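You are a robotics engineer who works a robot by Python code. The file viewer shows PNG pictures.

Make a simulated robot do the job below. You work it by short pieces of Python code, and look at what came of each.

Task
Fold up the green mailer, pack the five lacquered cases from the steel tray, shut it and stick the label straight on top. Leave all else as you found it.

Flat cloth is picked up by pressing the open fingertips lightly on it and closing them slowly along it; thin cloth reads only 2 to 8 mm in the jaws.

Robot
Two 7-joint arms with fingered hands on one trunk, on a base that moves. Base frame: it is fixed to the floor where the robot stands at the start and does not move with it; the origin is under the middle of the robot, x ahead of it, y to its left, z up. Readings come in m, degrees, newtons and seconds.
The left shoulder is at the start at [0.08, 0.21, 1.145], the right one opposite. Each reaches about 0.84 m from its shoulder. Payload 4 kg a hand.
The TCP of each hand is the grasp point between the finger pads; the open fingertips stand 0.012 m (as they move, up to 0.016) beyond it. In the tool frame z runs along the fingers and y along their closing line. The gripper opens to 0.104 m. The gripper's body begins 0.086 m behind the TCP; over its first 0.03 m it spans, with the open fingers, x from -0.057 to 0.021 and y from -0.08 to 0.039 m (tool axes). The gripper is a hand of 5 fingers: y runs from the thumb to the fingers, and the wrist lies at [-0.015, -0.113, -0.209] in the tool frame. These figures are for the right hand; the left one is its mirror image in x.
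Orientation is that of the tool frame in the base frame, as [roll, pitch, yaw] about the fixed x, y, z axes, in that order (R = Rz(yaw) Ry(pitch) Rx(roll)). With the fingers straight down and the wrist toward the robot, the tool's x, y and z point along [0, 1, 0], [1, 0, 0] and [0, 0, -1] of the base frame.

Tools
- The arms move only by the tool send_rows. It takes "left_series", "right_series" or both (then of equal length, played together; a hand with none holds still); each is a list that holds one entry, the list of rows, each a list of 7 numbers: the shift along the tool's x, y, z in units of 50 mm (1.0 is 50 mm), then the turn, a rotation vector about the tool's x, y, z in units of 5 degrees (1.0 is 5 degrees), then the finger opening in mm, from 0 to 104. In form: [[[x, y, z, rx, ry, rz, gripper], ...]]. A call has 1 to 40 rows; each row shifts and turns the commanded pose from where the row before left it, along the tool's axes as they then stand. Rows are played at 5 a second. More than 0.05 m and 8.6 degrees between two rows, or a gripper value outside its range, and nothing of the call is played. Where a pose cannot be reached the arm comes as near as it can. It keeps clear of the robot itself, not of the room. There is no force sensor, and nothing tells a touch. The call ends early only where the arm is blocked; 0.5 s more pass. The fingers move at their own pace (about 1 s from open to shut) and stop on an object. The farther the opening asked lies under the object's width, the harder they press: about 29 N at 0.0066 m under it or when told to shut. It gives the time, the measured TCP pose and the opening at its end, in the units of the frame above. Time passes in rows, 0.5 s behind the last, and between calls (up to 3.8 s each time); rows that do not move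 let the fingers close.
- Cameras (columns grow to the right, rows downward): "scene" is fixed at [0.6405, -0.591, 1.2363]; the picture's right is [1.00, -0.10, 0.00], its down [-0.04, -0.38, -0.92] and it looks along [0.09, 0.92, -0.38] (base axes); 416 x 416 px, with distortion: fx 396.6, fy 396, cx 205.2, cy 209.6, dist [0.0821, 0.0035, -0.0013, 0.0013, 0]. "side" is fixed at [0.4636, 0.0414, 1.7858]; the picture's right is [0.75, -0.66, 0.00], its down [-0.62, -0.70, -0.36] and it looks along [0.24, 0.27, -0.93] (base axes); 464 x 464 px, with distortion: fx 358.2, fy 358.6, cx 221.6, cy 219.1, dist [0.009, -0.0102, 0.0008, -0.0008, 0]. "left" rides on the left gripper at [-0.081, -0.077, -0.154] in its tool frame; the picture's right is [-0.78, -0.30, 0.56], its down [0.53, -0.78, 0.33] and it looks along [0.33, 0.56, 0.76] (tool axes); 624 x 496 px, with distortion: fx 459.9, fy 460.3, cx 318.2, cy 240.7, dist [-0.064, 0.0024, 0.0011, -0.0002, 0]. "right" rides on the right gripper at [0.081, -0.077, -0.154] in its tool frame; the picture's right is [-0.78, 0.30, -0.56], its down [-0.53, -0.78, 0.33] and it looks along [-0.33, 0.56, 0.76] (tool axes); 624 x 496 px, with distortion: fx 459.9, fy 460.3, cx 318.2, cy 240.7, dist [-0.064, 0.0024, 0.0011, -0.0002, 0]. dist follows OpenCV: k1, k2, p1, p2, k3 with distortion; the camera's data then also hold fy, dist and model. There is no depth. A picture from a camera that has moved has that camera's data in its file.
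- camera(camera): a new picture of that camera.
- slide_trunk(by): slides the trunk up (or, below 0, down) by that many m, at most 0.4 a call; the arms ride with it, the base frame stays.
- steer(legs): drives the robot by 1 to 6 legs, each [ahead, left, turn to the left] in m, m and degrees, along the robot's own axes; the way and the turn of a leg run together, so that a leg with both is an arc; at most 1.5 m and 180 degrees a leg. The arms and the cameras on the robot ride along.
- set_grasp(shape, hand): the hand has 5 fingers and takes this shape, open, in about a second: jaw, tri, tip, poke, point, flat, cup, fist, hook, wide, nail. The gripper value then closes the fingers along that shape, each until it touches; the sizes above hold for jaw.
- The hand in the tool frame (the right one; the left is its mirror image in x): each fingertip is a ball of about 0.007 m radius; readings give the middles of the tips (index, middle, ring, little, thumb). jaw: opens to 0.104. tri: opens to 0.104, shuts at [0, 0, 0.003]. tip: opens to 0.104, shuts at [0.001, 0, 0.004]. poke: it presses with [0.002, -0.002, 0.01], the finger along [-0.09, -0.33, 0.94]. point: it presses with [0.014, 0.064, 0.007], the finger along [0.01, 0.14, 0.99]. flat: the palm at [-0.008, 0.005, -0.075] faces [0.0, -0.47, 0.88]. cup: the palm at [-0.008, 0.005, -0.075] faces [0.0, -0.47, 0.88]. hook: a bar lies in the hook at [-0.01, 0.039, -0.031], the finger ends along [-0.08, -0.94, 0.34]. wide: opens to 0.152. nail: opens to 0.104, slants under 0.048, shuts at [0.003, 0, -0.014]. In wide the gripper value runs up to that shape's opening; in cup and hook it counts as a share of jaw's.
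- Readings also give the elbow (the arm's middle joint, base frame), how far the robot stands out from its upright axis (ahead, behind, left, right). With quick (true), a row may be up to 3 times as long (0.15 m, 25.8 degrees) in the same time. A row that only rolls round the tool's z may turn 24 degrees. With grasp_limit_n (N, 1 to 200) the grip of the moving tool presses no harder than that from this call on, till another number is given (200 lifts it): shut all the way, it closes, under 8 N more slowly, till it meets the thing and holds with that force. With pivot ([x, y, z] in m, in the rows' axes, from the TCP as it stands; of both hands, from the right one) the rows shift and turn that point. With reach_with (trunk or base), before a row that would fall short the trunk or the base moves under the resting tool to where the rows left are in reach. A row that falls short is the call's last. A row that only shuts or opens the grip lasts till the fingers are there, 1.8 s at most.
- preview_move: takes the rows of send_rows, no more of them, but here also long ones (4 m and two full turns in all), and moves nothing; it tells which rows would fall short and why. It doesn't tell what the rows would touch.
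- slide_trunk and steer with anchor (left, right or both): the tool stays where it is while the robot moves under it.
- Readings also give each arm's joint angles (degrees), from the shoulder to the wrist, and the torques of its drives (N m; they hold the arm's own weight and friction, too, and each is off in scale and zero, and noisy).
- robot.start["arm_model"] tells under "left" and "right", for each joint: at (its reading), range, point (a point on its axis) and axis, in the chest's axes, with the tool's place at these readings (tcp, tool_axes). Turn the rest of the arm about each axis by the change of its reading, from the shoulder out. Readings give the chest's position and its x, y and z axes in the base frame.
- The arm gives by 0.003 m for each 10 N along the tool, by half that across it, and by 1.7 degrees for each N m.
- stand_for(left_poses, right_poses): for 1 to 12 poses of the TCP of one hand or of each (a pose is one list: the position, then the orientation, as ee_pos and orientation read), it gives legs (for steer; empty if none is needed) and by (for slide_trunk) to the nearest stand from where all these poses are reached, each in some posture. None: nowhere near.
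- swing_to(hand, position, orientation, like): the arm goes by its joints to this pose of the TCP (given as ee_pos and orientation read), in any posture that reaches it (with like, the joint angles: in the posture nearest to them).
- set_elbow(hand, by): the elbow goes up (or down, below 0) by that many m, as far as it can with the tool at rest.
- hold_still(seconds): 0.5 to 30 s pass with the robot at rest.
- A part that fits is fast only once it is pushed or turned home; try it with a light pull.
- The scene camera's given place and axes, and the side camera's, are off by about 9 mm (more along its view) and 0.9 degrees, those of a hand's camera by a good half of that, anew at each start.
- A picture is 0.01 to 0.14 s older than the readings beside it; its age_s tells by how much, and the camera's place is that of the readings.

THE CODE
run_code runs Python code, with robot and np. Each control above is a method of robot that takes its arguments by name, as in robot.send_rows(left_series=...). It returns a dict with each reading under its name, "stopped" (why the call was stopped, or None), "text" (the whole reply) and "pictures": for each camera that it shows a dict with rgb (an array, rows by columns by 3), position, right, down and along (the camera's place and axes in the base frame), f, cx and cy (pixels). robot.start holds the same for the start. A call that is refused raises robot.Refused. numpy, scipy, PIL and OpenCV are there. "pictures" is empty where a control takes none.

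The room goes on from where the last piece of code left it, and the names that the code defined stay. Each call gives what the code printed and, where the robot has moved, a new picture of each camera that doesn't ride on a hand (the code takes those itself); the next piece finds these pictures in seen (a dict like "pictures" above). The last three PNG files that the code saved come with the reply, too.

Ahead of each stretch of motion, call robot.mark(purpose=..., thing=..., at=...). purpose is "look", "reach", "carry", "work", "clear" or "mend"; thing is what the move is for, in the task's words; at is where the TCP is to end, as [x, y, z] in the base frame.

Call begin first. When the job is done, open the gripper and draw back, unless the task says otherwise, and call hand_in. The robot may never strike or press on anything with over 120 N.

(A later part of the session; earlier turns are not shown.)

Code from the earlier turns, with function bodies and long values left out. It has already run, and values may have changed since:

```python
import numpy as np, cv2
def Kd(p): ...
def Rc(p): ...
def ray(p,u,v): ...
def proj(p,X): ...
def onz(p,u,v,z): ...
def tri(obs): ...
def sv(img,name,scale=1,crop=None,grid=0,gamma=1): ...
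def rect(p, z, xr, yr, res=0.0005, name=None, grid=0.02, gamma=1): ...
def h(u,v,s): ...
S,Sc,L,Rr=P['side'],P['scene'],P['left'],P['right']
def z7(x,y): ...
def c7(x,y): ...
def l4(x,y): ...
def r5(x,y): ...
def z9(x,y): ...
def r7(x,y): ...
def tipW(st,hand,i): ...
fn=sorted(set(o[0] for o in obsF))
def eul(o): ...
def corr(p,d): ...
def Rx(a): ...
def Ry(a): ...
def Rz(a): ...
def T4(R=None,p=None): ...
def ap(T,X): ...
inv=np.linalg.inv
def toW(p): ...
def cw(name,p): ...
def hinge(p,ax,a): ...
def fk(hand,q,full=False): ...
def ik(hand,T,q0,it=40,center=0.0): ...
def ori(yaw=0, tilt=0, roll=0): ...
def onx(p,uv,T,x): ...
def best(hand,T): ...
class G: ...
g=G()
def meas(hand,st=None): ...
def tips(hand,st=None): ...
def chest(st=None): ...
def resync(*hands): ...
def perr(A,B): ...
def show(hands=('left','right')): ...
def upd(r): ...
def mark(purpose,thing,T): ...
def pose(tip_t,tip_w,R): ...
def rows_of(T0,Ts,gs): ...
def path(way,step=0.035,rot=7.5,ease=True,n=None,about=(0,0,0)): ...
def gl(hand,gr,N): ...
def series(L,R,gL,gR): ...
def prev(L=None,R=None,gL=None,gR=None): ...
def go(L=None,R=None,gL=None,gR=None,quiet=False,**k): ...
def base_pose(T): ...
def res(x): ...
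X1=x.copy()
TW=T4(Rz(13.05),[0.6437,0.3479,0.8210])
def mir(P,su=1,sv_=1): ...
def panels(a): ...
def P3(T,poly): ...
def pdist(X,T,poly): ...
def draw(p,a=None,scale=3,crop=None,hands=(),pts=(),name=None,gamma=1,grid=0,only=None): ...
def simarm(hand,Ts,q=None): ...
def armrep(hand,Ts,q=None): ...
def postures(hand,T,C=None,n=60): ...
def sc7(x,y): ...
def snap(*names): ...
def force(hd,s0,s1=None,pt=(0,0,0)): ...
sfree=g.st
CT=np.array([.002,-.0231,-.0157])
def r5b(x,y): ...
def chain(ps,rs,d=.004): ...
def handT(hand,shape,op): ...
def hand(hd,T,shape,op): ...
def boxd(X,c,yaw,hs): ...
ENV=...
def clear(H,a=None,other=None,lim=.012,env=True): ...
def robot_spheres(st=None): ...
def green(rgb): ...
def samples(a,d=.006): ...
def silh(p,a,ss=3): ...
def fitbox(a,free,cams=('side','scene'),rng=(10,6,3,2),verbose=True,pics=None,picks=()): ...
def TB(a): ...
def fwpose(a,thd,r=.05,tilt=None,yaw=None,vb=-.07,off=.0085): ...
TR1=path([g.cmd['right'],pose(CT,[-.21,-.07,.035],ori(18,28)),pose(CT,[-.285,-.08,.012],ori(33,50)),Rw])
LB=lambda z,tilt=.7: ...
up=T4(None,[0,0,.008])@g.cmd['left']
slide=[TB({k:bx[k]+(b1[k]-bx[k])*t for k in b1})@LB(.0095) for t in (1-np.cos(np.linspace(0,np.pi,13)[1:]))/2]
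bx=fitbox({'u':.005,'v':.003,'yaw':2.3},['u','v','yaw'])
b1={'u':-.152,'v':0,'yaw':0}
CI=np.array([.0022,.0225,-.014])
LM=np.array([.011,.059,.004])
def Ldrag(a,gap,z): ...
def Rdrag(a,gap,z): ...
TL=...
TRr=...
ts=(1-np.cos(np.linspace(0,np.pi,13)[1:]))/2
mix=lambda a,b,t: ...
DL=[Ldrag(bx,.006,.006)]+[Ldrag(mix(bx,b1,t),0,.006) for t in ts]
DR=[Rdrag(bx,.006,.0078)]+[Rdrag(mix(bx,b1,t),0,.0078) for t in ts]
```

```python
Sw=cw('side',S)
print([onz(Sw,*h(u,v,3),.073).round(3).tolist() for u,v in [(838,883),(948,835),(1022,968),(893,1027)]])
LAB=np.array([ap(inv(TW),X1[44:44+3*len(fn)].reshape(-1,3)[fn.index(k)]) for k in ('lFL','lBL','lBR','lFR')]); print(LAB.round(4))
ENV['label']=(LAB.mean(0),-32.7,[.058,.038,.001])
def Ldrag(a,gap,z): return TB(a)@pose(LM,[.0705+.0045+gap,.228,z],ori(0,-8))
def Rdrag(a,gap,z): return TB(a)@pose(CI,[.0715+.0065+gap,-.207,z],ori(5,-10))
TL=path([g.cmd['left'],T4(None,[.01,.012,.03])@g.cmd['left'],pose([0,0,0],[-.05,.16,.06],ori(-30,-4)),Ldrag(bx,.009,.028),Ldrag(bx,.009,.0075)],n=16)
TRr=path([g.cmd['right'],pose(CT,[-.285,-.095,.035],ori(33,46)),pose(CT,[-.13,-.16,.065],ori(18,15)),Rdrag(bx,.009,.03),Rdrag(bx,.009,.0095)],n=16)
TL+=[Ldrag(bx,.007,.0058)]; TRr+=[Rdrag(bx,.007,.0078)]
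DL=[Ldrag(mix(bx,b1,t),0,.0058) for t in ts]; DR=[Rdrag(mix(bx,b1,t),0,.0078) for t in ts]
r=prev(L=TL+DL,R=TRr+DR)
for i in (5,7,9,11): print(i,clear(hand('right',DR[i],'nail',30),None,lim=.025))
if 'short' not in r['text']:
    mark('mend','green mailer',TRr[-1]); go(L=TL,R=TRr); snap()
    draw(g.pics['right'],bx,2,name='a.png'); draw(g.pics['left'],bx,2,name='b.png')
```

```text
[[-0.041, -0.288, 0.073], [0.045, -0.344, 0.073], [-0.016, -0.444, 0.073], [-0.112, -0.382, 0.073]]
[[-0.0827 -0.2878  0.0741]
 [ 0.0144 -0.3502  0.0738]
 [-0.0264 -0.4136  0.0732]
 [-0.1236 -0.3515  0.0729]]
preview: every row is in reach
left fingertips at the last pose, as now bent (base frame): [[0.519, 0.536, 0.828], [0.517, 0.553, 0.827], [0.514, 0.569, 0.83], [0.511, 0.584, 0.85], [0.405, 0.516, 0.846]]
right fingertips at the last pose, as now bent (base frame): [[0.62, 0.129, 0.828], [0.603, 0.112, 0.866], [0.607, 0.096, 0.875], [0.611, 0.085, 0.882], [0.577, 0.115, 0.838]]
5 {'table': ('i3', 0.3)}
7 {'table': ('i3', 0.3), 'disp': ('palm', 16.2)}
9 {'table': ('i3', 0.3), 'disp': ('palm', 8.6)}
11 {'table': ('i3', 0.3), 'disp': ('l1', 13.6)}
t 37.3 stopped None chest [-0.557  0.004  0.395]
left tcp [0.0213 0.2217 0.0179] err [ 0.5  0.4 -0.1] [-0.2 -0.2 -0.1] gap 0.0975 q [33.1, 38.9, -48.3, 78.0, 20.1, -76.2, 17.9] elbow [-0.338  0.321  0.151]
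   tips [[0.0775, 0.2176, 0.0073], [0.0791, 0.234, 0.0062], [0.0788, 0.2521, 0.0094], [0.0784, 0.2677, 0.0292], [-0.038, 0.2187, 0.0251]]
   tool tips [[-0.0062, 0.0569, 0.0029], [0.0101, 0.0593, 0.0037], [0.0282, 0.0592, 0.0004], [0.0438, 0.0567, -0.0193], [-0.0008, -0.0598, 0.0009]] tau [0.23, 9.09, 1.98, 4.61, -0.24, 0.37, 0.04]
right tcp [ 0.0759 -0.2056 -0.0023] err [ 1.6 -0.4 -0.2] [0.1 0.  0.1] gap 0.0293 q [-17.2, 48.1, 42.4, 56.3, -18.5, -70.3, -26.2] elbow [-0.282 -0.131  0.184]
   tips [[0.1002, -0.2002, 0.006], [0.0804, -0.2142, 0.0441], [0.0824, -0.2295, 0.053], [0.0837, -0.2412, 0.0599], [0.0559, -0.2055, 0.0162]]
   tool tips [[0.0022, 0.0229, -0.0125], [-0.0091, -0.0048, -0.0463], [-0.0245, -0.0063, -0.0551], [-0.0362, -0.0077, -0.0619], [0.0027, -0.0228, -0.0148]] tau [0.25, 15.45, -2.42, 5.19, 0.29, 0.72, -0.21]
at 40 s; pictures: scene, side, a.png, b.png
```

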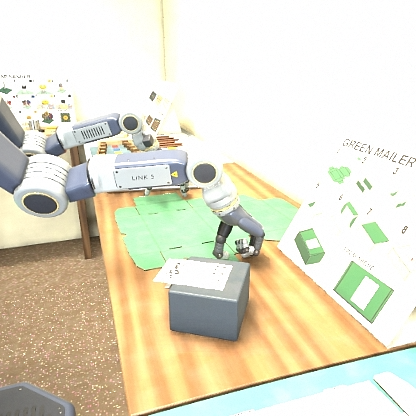

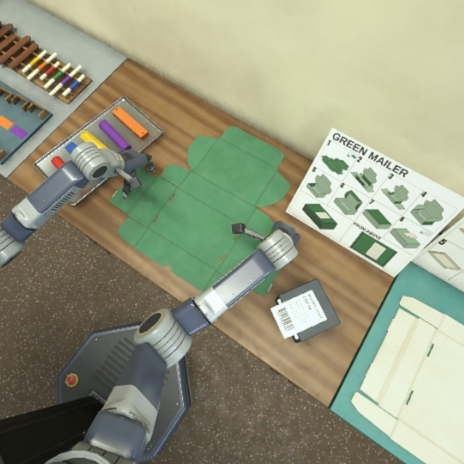

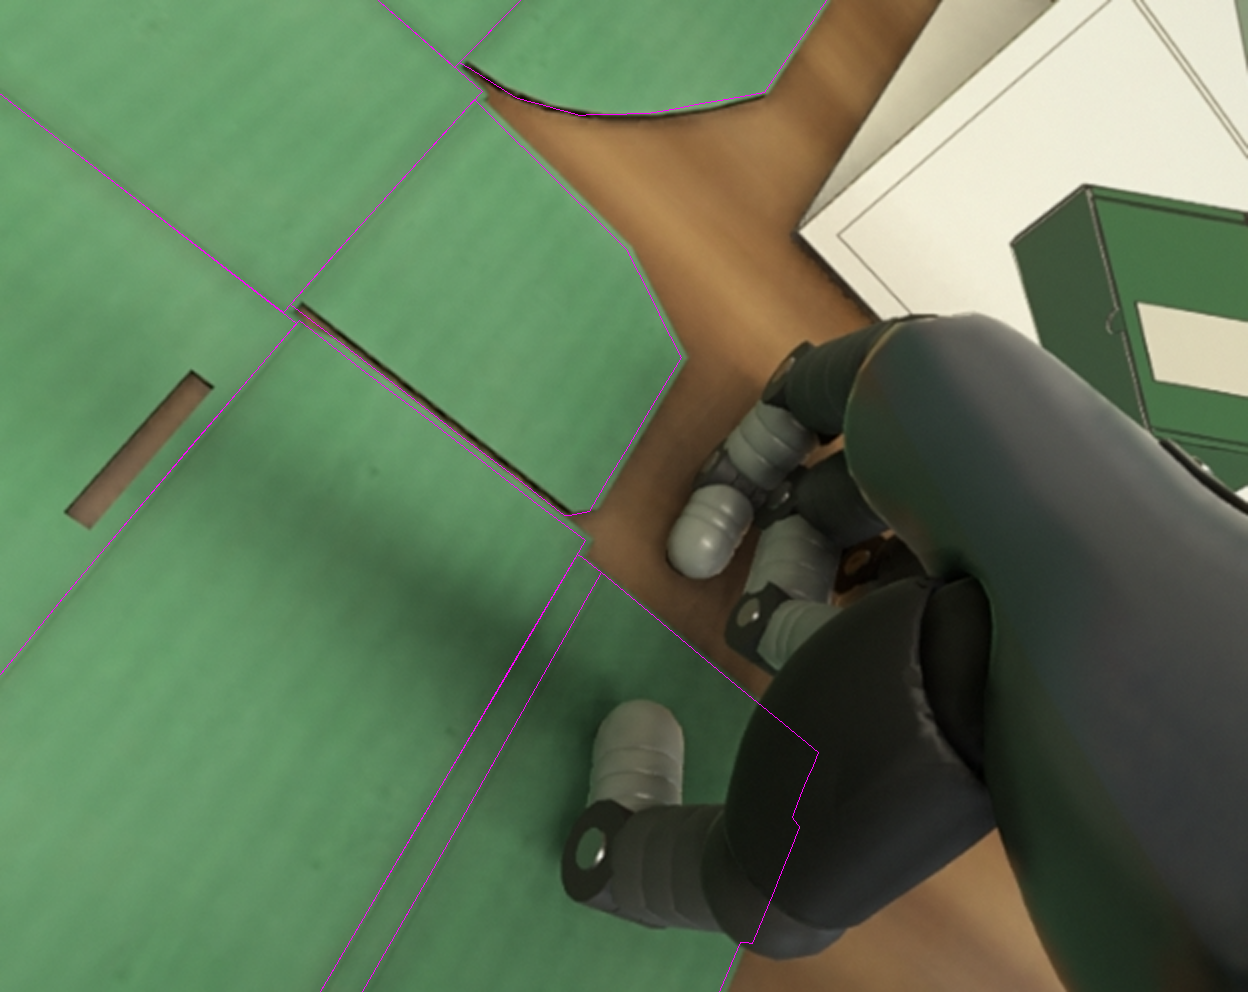

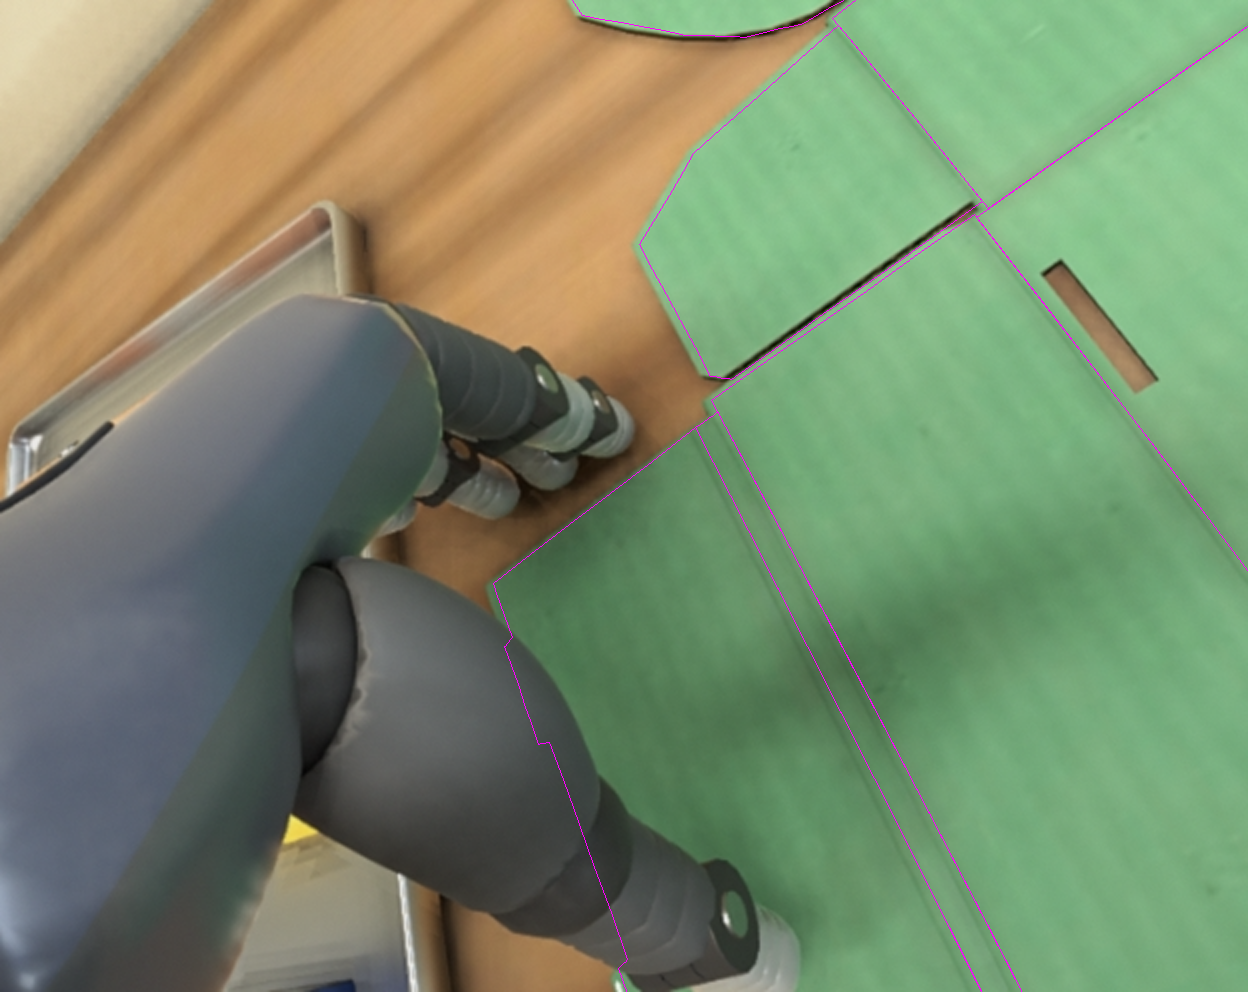

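```python
s0=g.st
go(L=[Ldrag(bx,.005,.0048)],R=[Rdrag(bx,.006,.0068)]); print(force('left',s0,pt=LM),force('right',s0,pt=CI))
snap('left','right')
sv(g.pics['right']['rgb'],'a.png',8,(290,220,420,330),gamma=.8); sv(g.pics['left']['rgb'],'b.png',8,(220,170,360,300),gamma=.8)
```

```text
t 42.4 stopped None chest [-0.557  0.004  0.395]
left tcp [0.0201 0.22   0.0176] err [ 1.3 -1.2  0.6] [-0.2 -0.3 -0.2] gap 0.0975 q [33.4, 38.5, -48.4, 78.5, 19.9, -76.2, 17.8] elbow [-0.34   0.322  0.153]
   tips [[0.0763, 0.2158, 0.0071], [0.0781, 0.2332, 0.0055], [0.0777, 0.2503, 0.0092], [0.0773, 0.266, 0.029], [-0.0392, 0.2171, 0.0247]]
   tool tips [[-0.0062, 0.0569, 0.0029], [0.0111, 0.0595, 0.0041], [0.0282, 0.0592, 0.0004], [0.0438, 0.0567, -0.0193], [-0.0008, -0.0598, 0.0009]] tau [0.18, 9.14, 1.92, 4.37, -0.3, 0.11, 0.05]
right tcp [ 0.0741 -0.204  -0.0036] err [ 0.7  1.2 -0.5] [0.1 0.  0.1] gap 0.0293 q [-17.3, 47.8, 42.5, 56.6, -18.3, -70.2, -26.2] elbow [-0.282 -0.134  0.181]
   tips [[0.0983, -0.1987, 0.0047], [0.0785, -0.2127, 0.0428], [0.0805, -0.228, 0.0517], [0.0818, -0.2396, 0.0586], [0.054, -0.2039, 0.0149]]
   tool tips [[0.0022, 0.0229, -0.0125], [-0.0091, -0.0048, -0.0463], [-0.0245, -0.0063, -0.0551], [-0.0362, -0.0077, -0.0619], [0.0027, -0.0228, -0.0148]] tau [0.18, 14.73, -2.48, 5.24, 0.28, 0.77, -0.16]
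(array([-1. ,  0.4, -0. ]), array([-0.05,  0.05, -0.06, -0.24, -0.06, -0.26,  0.01])) (array([ 0.5, -0. , -0.7]), array([-0.07, -0.72, -0.06,  0.05, -0.01,  0.05,  0.05]))
at 44 s; pictures: scene, side, a.png, b.png
```

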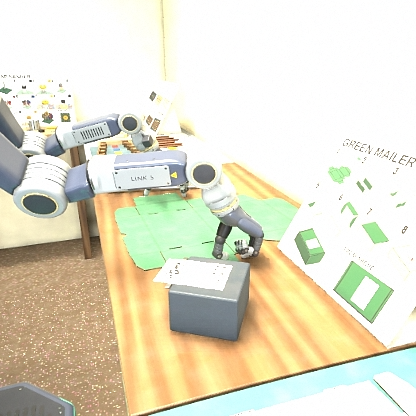

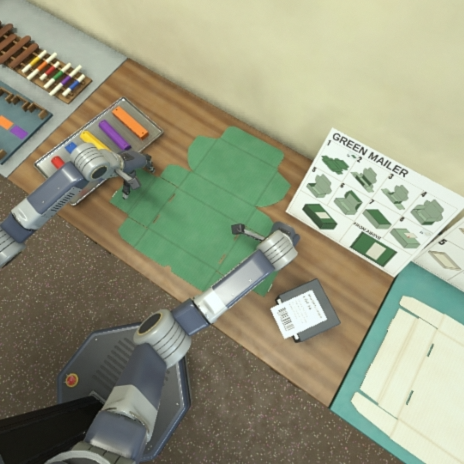

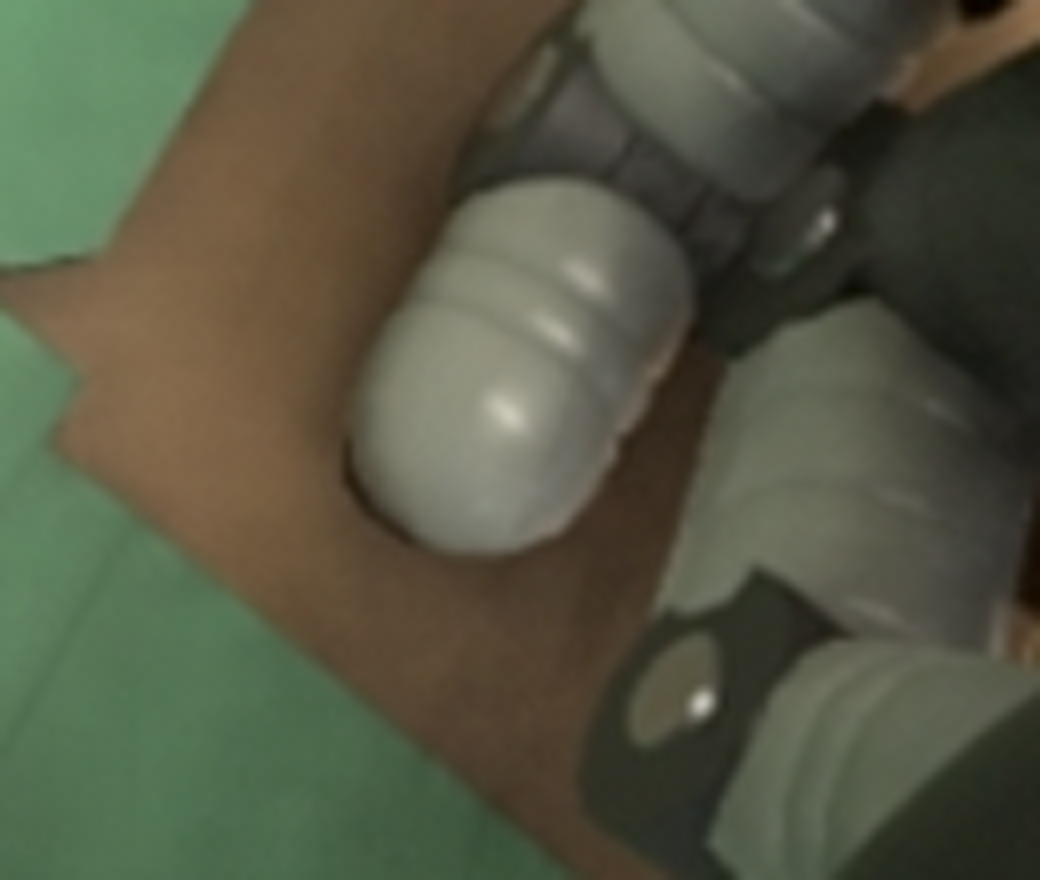

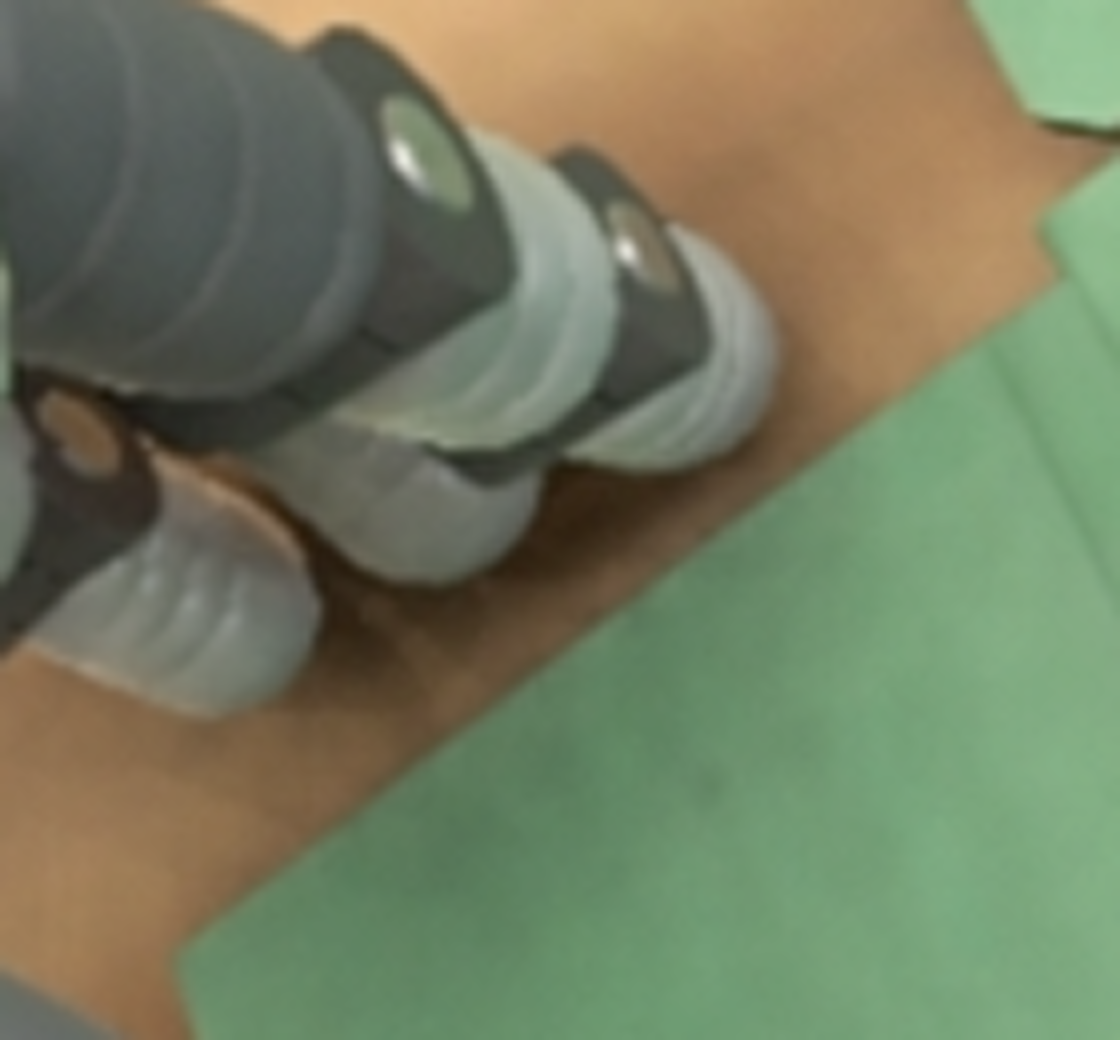

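```python
DL=[Ldrag(bx,.0,.0048)]+[Ldrag(mix(bx,b1,t),0,.0048+.0006*t) for t in ts]; DR=[Rdrag(bx,0,.0066)]+[Rdrag(mix(bx,b1,t),0,.0066+.0008*t) for t in ts]
mark('carry','green mailer',DR[-1])
go(L=DL,R=DR); snap(); bx2=fitbox(b1,['u','v','yaw','F'],rng=(14,10,6,3,2))
draw(g.pics['right'],bx2,2,name='a.png'); draw(g.pics['left'],bx2,2,name='b.png'); draw(g.pics['scene'],bx2,6,(20,120,260,330),name='c.png',gamma=1.3)
```

```text
t 47.4 stopped None chest [-0.558  0.004  0.393]
left tcp [-0.1349  0.2173  0.0194] err [-0.1  0.3  1.8] [ 0.2 -0.2  0.2] gap 0.0956 q [56.5, 6.0, -55.3, 112.4, 4.5, -86.4, 1.1] elbow [-0.484  0.24   0.094]
   tips [[-0.0765, 0.2114, 0.0094], [-0.0766, 0.2287, 0.0073], [-0.0764, 0.2458, 0.0111], [-0.0763, 0.2613, 0.031], [-0.1943, 0.2162, 0.0266]]
   tool tips [[-0.0062, 0.0592, 0.002], [0.0111, 0.0595, 0.0041], [0.0282, 0.0592, 0.0004], [0.0438, 0.0567, -0.0193], [-0.0008, -0.0598, 0.0009]] tau [0.06, 2.35, 0.53, 4.43, -0.14, 0.06, -0.02]
right tcp [-0.097  -0.2104 -0.002 ] err [1.3 0.9 0.5] [ 0.  -0.   0.4] gap 0.0294 q [-39.6, 16.5, 52.8, 100.6, -3.8, -85.0, -21.1] elbow [-0.436 -0.149  0.099]
   tips [[-0.0726, -0.2059, 0.0063], [-0.0929, -0.2192, 0.0444], [-0.0914, -0.2345, 0.0534], [-0.0905, -0.2462, 0.0603], [-0.1171, -0.2096, 0.0165]]
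   tool tips [[0.0022, 0.0229, -0.0125], [-0.0091, -0.0048, -0.0463], [-0.0245, -0.0063, -0.0551], [-0.0362, -0.0077, -0.0619], [0.0027, -0.0228, -0.0148]] tau [0.79, 8.02, -1.45, 5.28, 0.2, 0.6, -0.22]
fit {'u': (-149.3, 0.1), 'v': (1.2, 0.2), 'yaw': (-0.1, 0.0), 'F': (1.9, 0.7)} [('side', 204, 0.97), ('scene', 149, 0.51)]
at 50 s; pictures: scene, side, a.png, b.png, c.png
```

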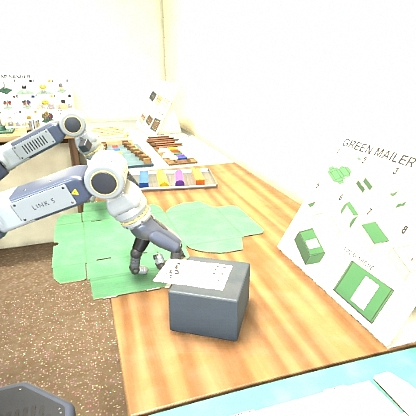

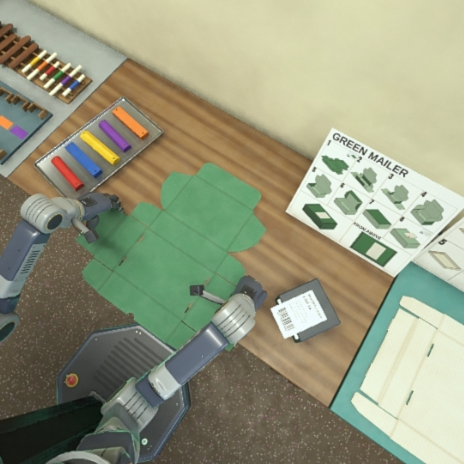

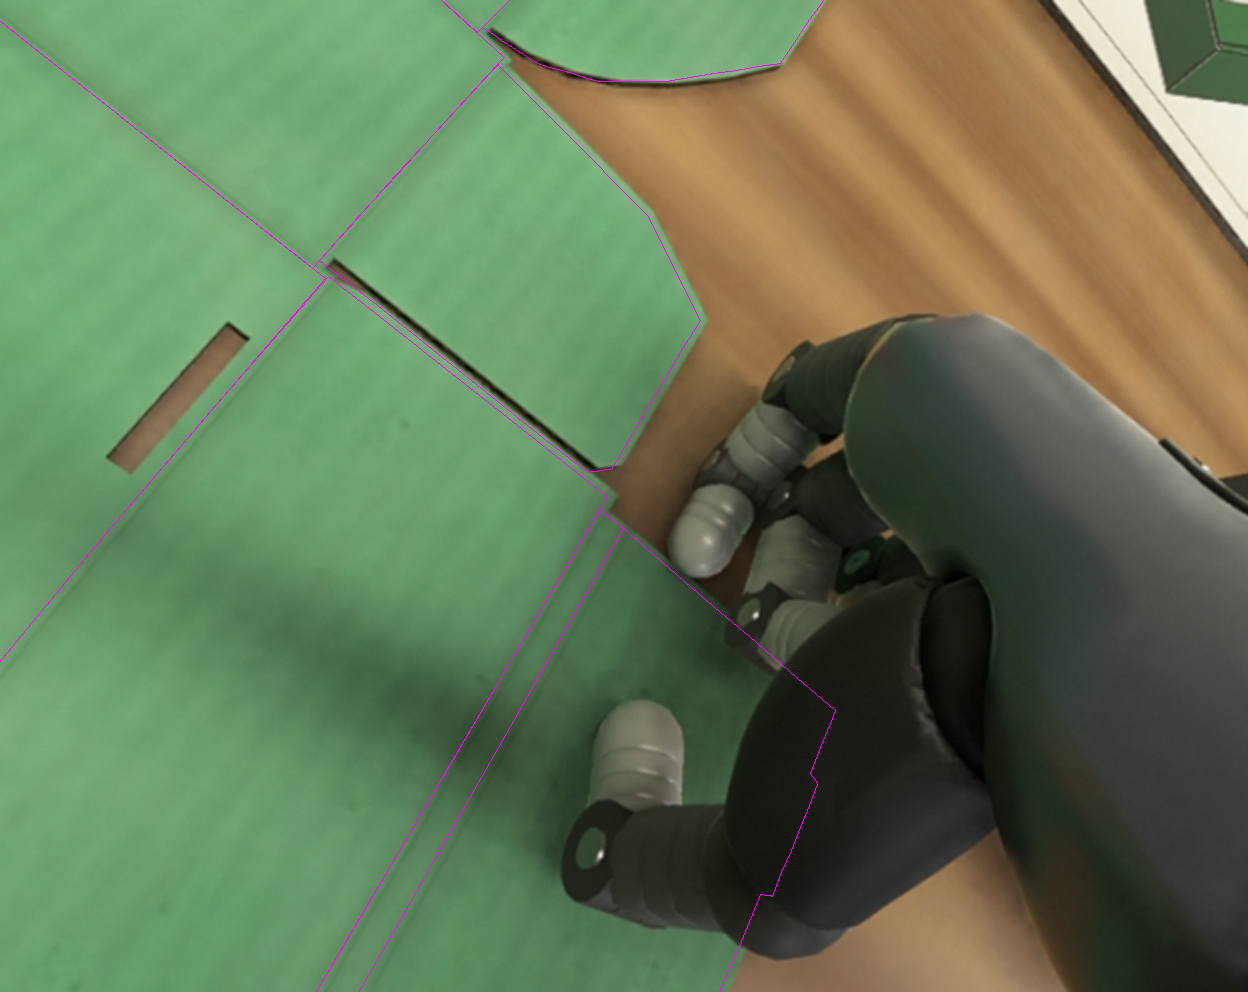

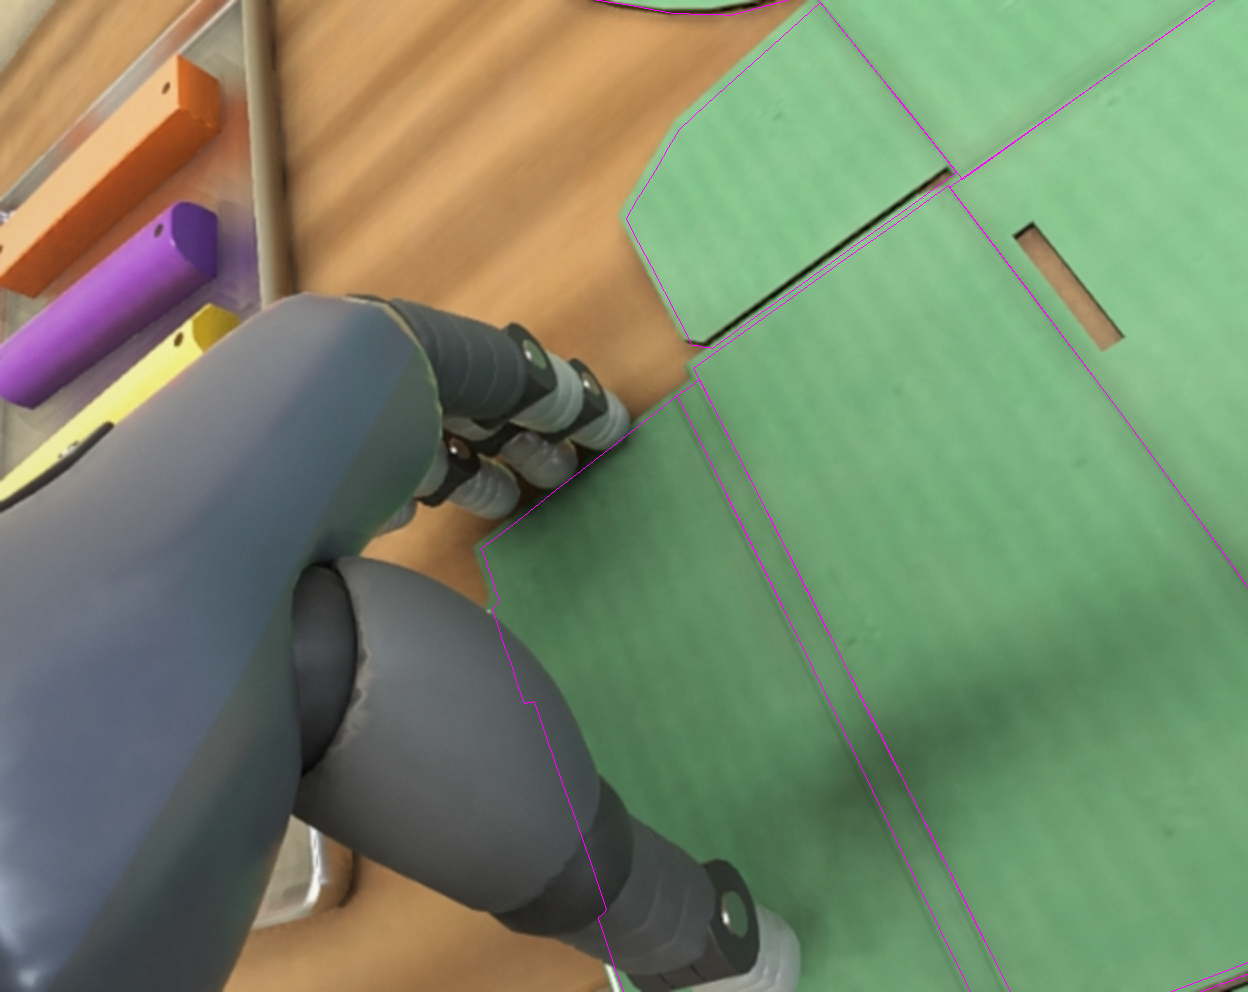

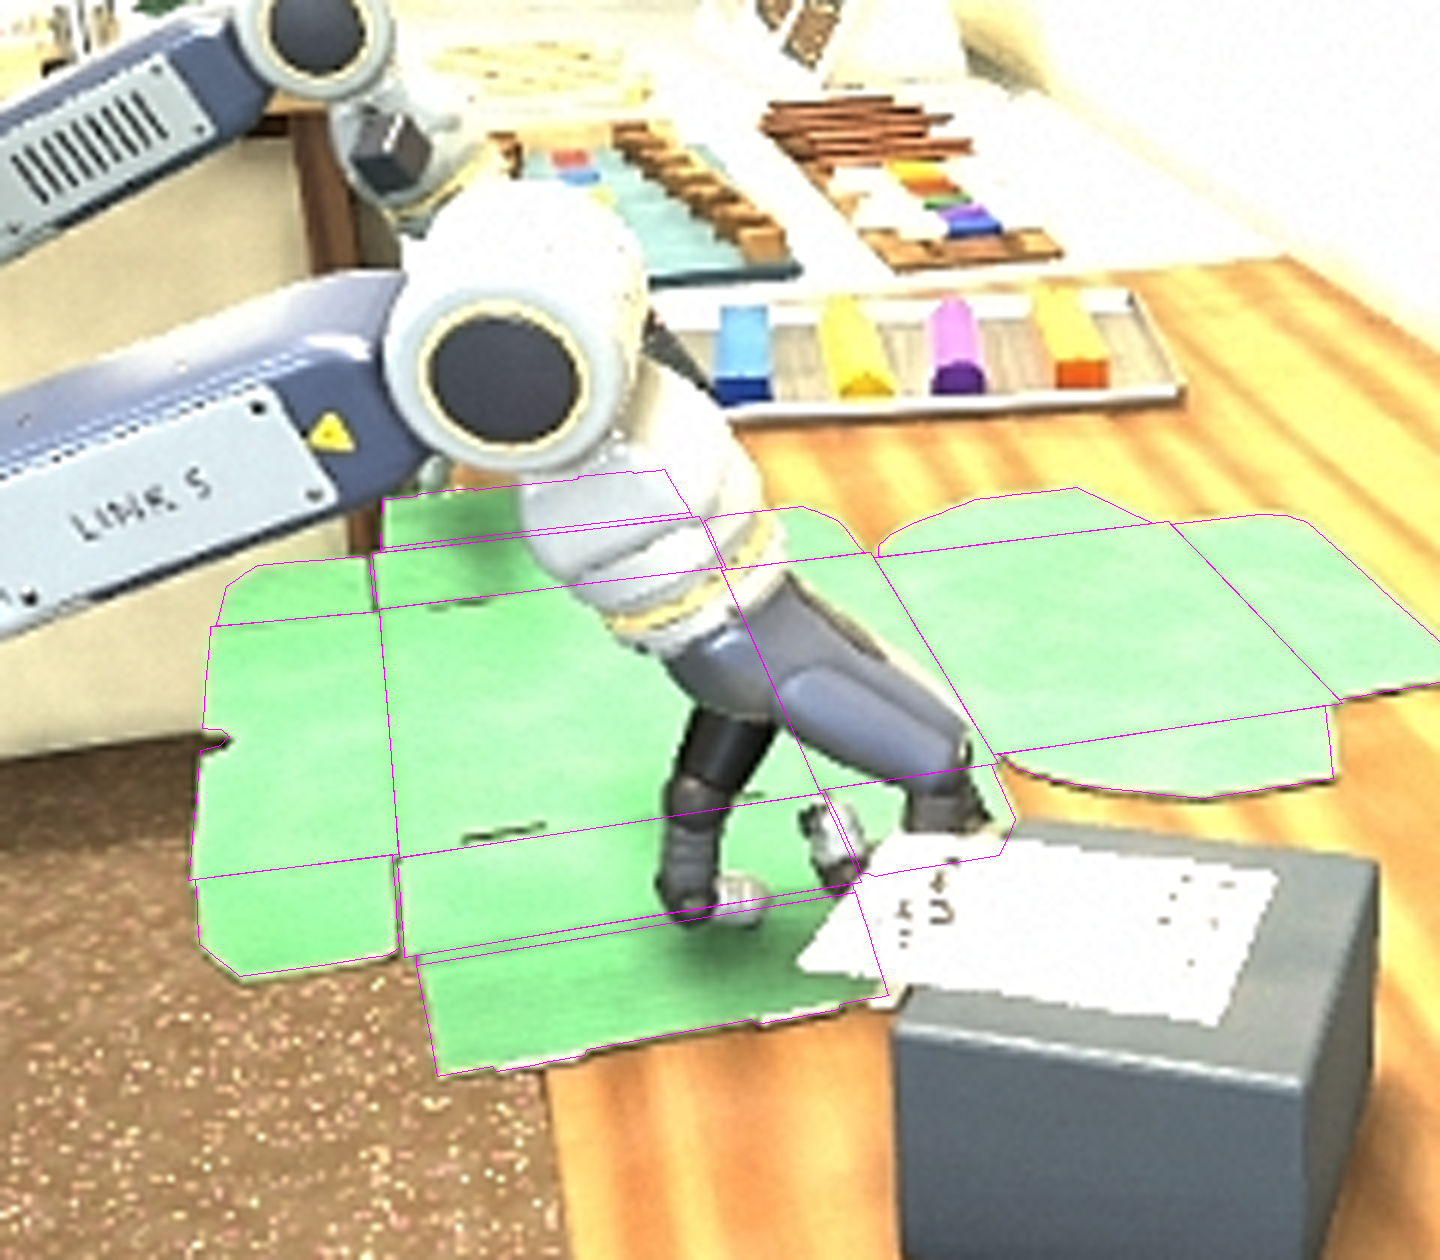

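```python
bx=dict(bx2,F=0)
mark('clear','green mailer',T4(None,[0,0,.012])@g.cmd['right'])
go(L=[T4(None,[.002,0,.006])@g.cmd['left'],T4(None,[.003,0,.016])@g.cmd['left']],R=[T4(None,[-.0003,0,.004])@g.cmd['right'],T4(None,[-.0005,0.0005,.012])@g.cmd['right']])
snap('right','scene'); draw(g.pics['right'],bx,2,name='a.png')
```

```text
t 51.3 stopped None chest [-0.558  0.005  0.393]
left tcp [-0.1325  0.2177  0.0336] err [-0.6  0.7  0. ] [0.3 0.2 0.4] gap 0.0957 q [54.4, 10.1, -55.1, 113.4, 6.7, -90.0, 4.4] elbow [-0.471  0.255  0.097]
   tips [[-0.0741, 0.2119, 0.0231], [-0.0749, 0.2295, 0.0202], [-0.0741, 0.2463, 0.0249], [-0.0739, 0.2618, 0.0448], [-0.1918, 0.2165, 0.0412]]
   tool tips [[-0.0062, 0.0592, 0.002], [0.0113, 0.059, 0.0051], [0.0282, 0.0592, 0.0004], [0.0438, 0.0567, -0.0193], [-0.0008, -0.0598, 0.0009]] tau [-0.36, 4.72, 1.01, 5.32, 0.04, 0.64, 0.09]
right tcp [-0.0989 -0.211   0.0101] err [-0.1 -0.2  0.6] [-0.1 -0.  -0.1] gap 0.0294 q [-39.0, 17.8, 52.2, 102.1, -5.0, -87.3, -21.0] elbow [-0.429 -0.144  0.107]
   tips [[-0.0745, -0.2067, 0.0184], [-0.0948, -0.2197, 0.0565], [-0.0935, -0.235, 0.0655], [-0.0927, -0.2467, 0.0725], [-0.1189, -0.21, 0.0286]]
   tool tips [[0.0022, 0.0229, -0.0125], [-0.0091, -0.0048, -0.0463], [-0.0245, -0.0063, -0.0551], [-0.0362, -0.0077, -0.0619], [0.0027, -0.0228, -0.0148]] tau [0.77, 8.24, -1.81, 5.41, 0.15, 0.61, -0.21]
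at 53 s; pictures: scene, side, a.png
```

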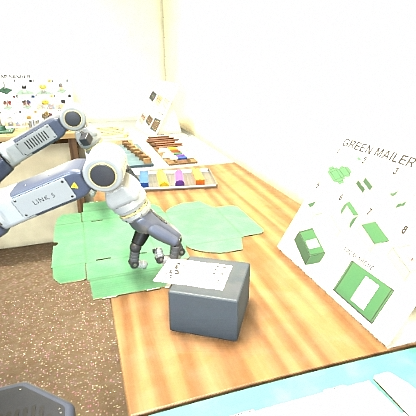

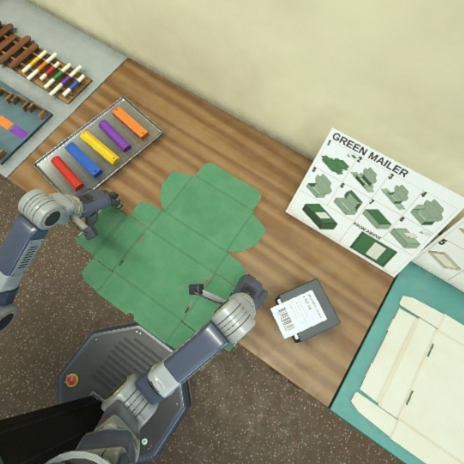

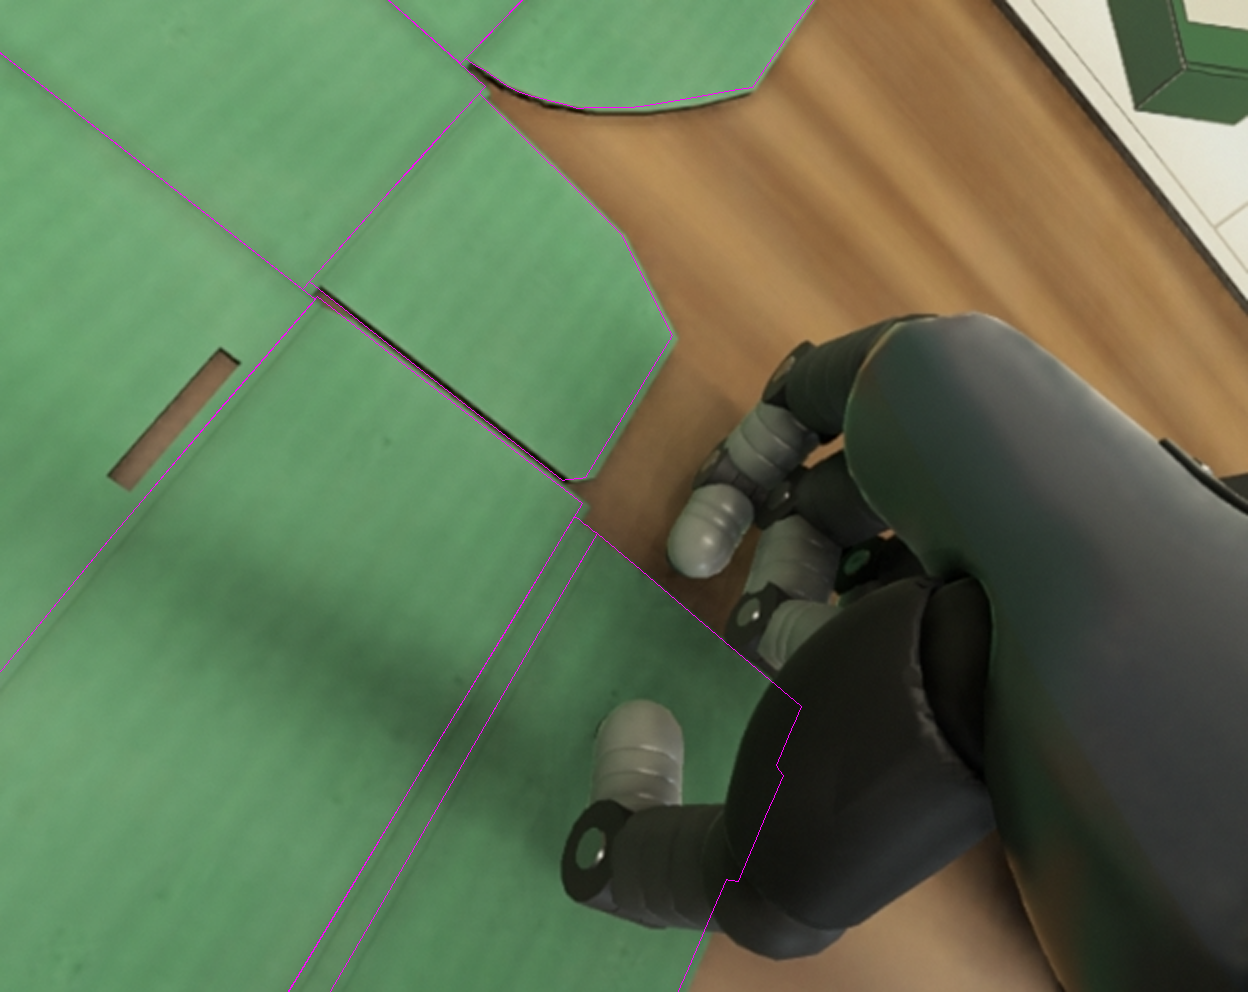

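```python
PIV=-.187
def seesaw(ph): return hinge([PIV,0,0],[0,-1,0],ph)
def box_ss(a,ph):
    T=seesaw(ph)@TB(a); return dict(a,u=T[0,3],z=T[2,3],pitch=-ph)
LTH40=np.array([0,-.0275,.0027])
def Lss(z,ph=0,du=0,tilt=1.2): return seesaw(ph)@TB(bx)@pose(LTH40,[-.0665+du,.085,z],ori(-38,tilt))
TL=path([g.cmd['left'],pose([0,0,0],[-.16,.14,.045],ori(-20,-3)),Lss(.024),Lss(.0105)],n=10)
Rwait=pose(CT,[.085,-.195,.045],ori(45,25))
TRr=path([g.cmd['right'],pose([0,0,0],[-.04,-.195,.04],ori(15,0)),Rwait],n=10)
SS=[Lss(.0105-.003*min(1,p/3),p) for p in (1,3,5.5,8,10,11)]
armrep('left',TL+SS); armrep('right',TRr); prev(L=TL+SS,R=TRr,gL=40)
for i in range(0,10): print(i,clear(hand('left',TL[i],'jaw',max(40,104-20*i)),bx),clear(hand('right',TRr[i],'nail',30),bx,lim=.02))
print(clear(hand('left',SS[-1],'jaw',40),box_ss(bx,11)),clear(hand('right',Rwait,'nail',30),box_ss(bx,11),lim=.02))
print(ap(SS[0],[[-.006,.027,.004],[.011,.027,.004],[0,-.0275,.0027]]).round(4))
```

```text
left rows 16 maxerr 0.0 minmargin 25.3 q end [ 37. -28. -39. 121.  11. -60. -50.] elbow [-0.61  0.13  0.14] min elbow z 0.093
right rows 10 maxerr 0.0 minmargin 28.3 q end [ -7.  46.  46.  53.  30. -75. -84.] elbow [-0.28 -0.17  0.17] min elbow z 0.106
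preview: every row is in reach
left fingertips at the last pose, as now bent (base frame): [[0.487, 0.341, 0.838], [0.495, 0.356, 0.838], [0.501, 0.372, 0.843], [0.501, 0.385, 0.864], [0.384, 0.397, 0.819]]
right fingertips at the last pose, as now bent (base frame): [[0.794, 0.213, 0.884], [0.782, 0.174, 0.903], [0.793, 0.161, 0.909], [0.801, 0.151, 0.915], [0.771, 0.177, 0.866]]
0 {} {'table': ('i3', 19.7), 'disp': ('l1', 18.7)}
1 {} {}
2 {} {}
3 {} {}
4 {} {}
5 {} {}
6 {} {}
7 {} {}
8 {} {}
9 {'base': ('t3', 1.5), 'F': ('t3', 4.5), 'table': ('i3', 2.8)} {}
{'base': ('t3', -1.5), 'F': ('t3', 2.4), 'table': ('i3', 1.7)} {'DR': ('i3', 2.4)}
[[-0.1767  0.048   0.0095]
 [-0.1662  0.0614  0.0097]
 [-0.2159  0.0863  0.009 ]]
at 55 s; pictures: scene, side
```

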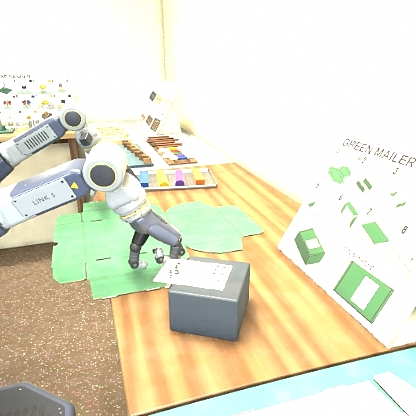

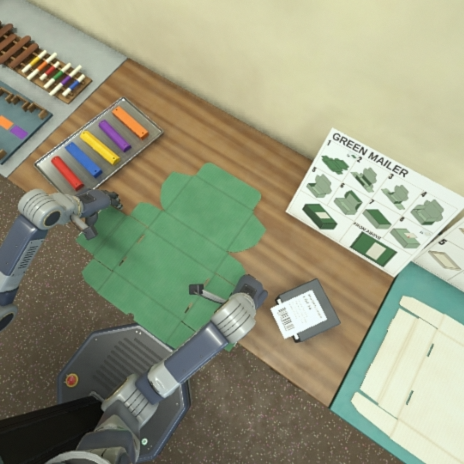

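```python
Rwait=pose(CT,[.085,-.215,.045],ori(45,25))
TRr=path([g.cmd['right'],pose([0,0,0],[-.04,-.195,.04],ori(15,0)),Rwait],n=10)
SS=[Lss(.0105-.0025*min(1,p/3),p) for p in (1,3,5.5,8,9.5,10)]
mark('work','green mailer back wall',SS[-1])
go(L=TL+SS,R=TRr,gL=40); snap()
a=fitbox(dict(box_ss(bx,10),B=-8),['u','v','yaw','z','pitch','B','Lid','Tuck'],rng=(14,10,6,3,2))
draw(g.pics['right'],a,2,name='a.png'); draw(g.pics['scene'],a,6,(20,120,280,330),name='b.png',gamma=1.3)
```

```text
t 59.6 stopped None chest [-0.56   0.003  0.393]
left tcp [-0.1973  0.0688  0.0126] err [-1.3 -0.6  2.7] [ 0.3 -0.1  0. ] gap 0.0406 q [32.2, -25.2, -37.5, 121.4, 10.5, -61.5, -44.8] elbow [-0.607  0.146  0.13 ]
   tips [[-0.1788, 0.0473, 0.0132], [-0.169, 0.0613, 0.0144], [-0.1582, 0.0732, 0.0189], [-0.1505, 0.0841, 0.034], [-0.2188, 0.0857, 0.0057]]
   tool tips [[-0.0057, 0.0276, 0.0031], [0.0114, 0.0267, 0.0037], [0.0278, 0.0284, 0.0012], [0.0428, 0.0299, -0.0122], [-0.0006, -0.0281, 0.0025]] tau [0.05, -1.48, 0.14, 3.78, -0.3, 0.64, -0.12]
right tcp [ 0.1062 -0.1979  0.0407] err [ 0.3 -1.   0.2] [-0.1 -0.   0.1] gap 0.0294 q [-4.0, 47.3, 47.4, 50.7, 29.0, -76.4, -85.9] elbow [-0.272 -0.18   0.18 ]
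   tips [[0.1155, -0.1853, 0.0617], [0.0957, -0.2212, 0.0807], [0.1031, -0.2356, 0.0881], [0.1085, -0.2468, 0.0937], [0.0853, -0.2151, 0.0445]]
   tool tips [[0.0022, 0.0229, -0.0125], [-0.0091, -0.0048, -0.0463], [-0.0245, -0.0063, -0.0551], [-0.0362, -0.0077, -0.0619], [0.0027, -0.0228, -0.0148]] tau [0.81, 15.79, -1.74, 4.74, 1.22, 0.23, -0.2]
fit {'u': (-151.7, 0.2), 'v': (-2.1, 0.3), 'yaw': (0.2, 0.0), 'z': (10.6, 0.6), 'pitch': (-11.1, 0.3), 'B': (1.5, 1.8), 'Lid': (-1.0, 2.3), 'Tuck': (-3.2, 2.0)} [('side', 221, 0.51), ('scene', 92, 0.99)]
at 60 s; pictures: scene, side, a.png, b.png
```

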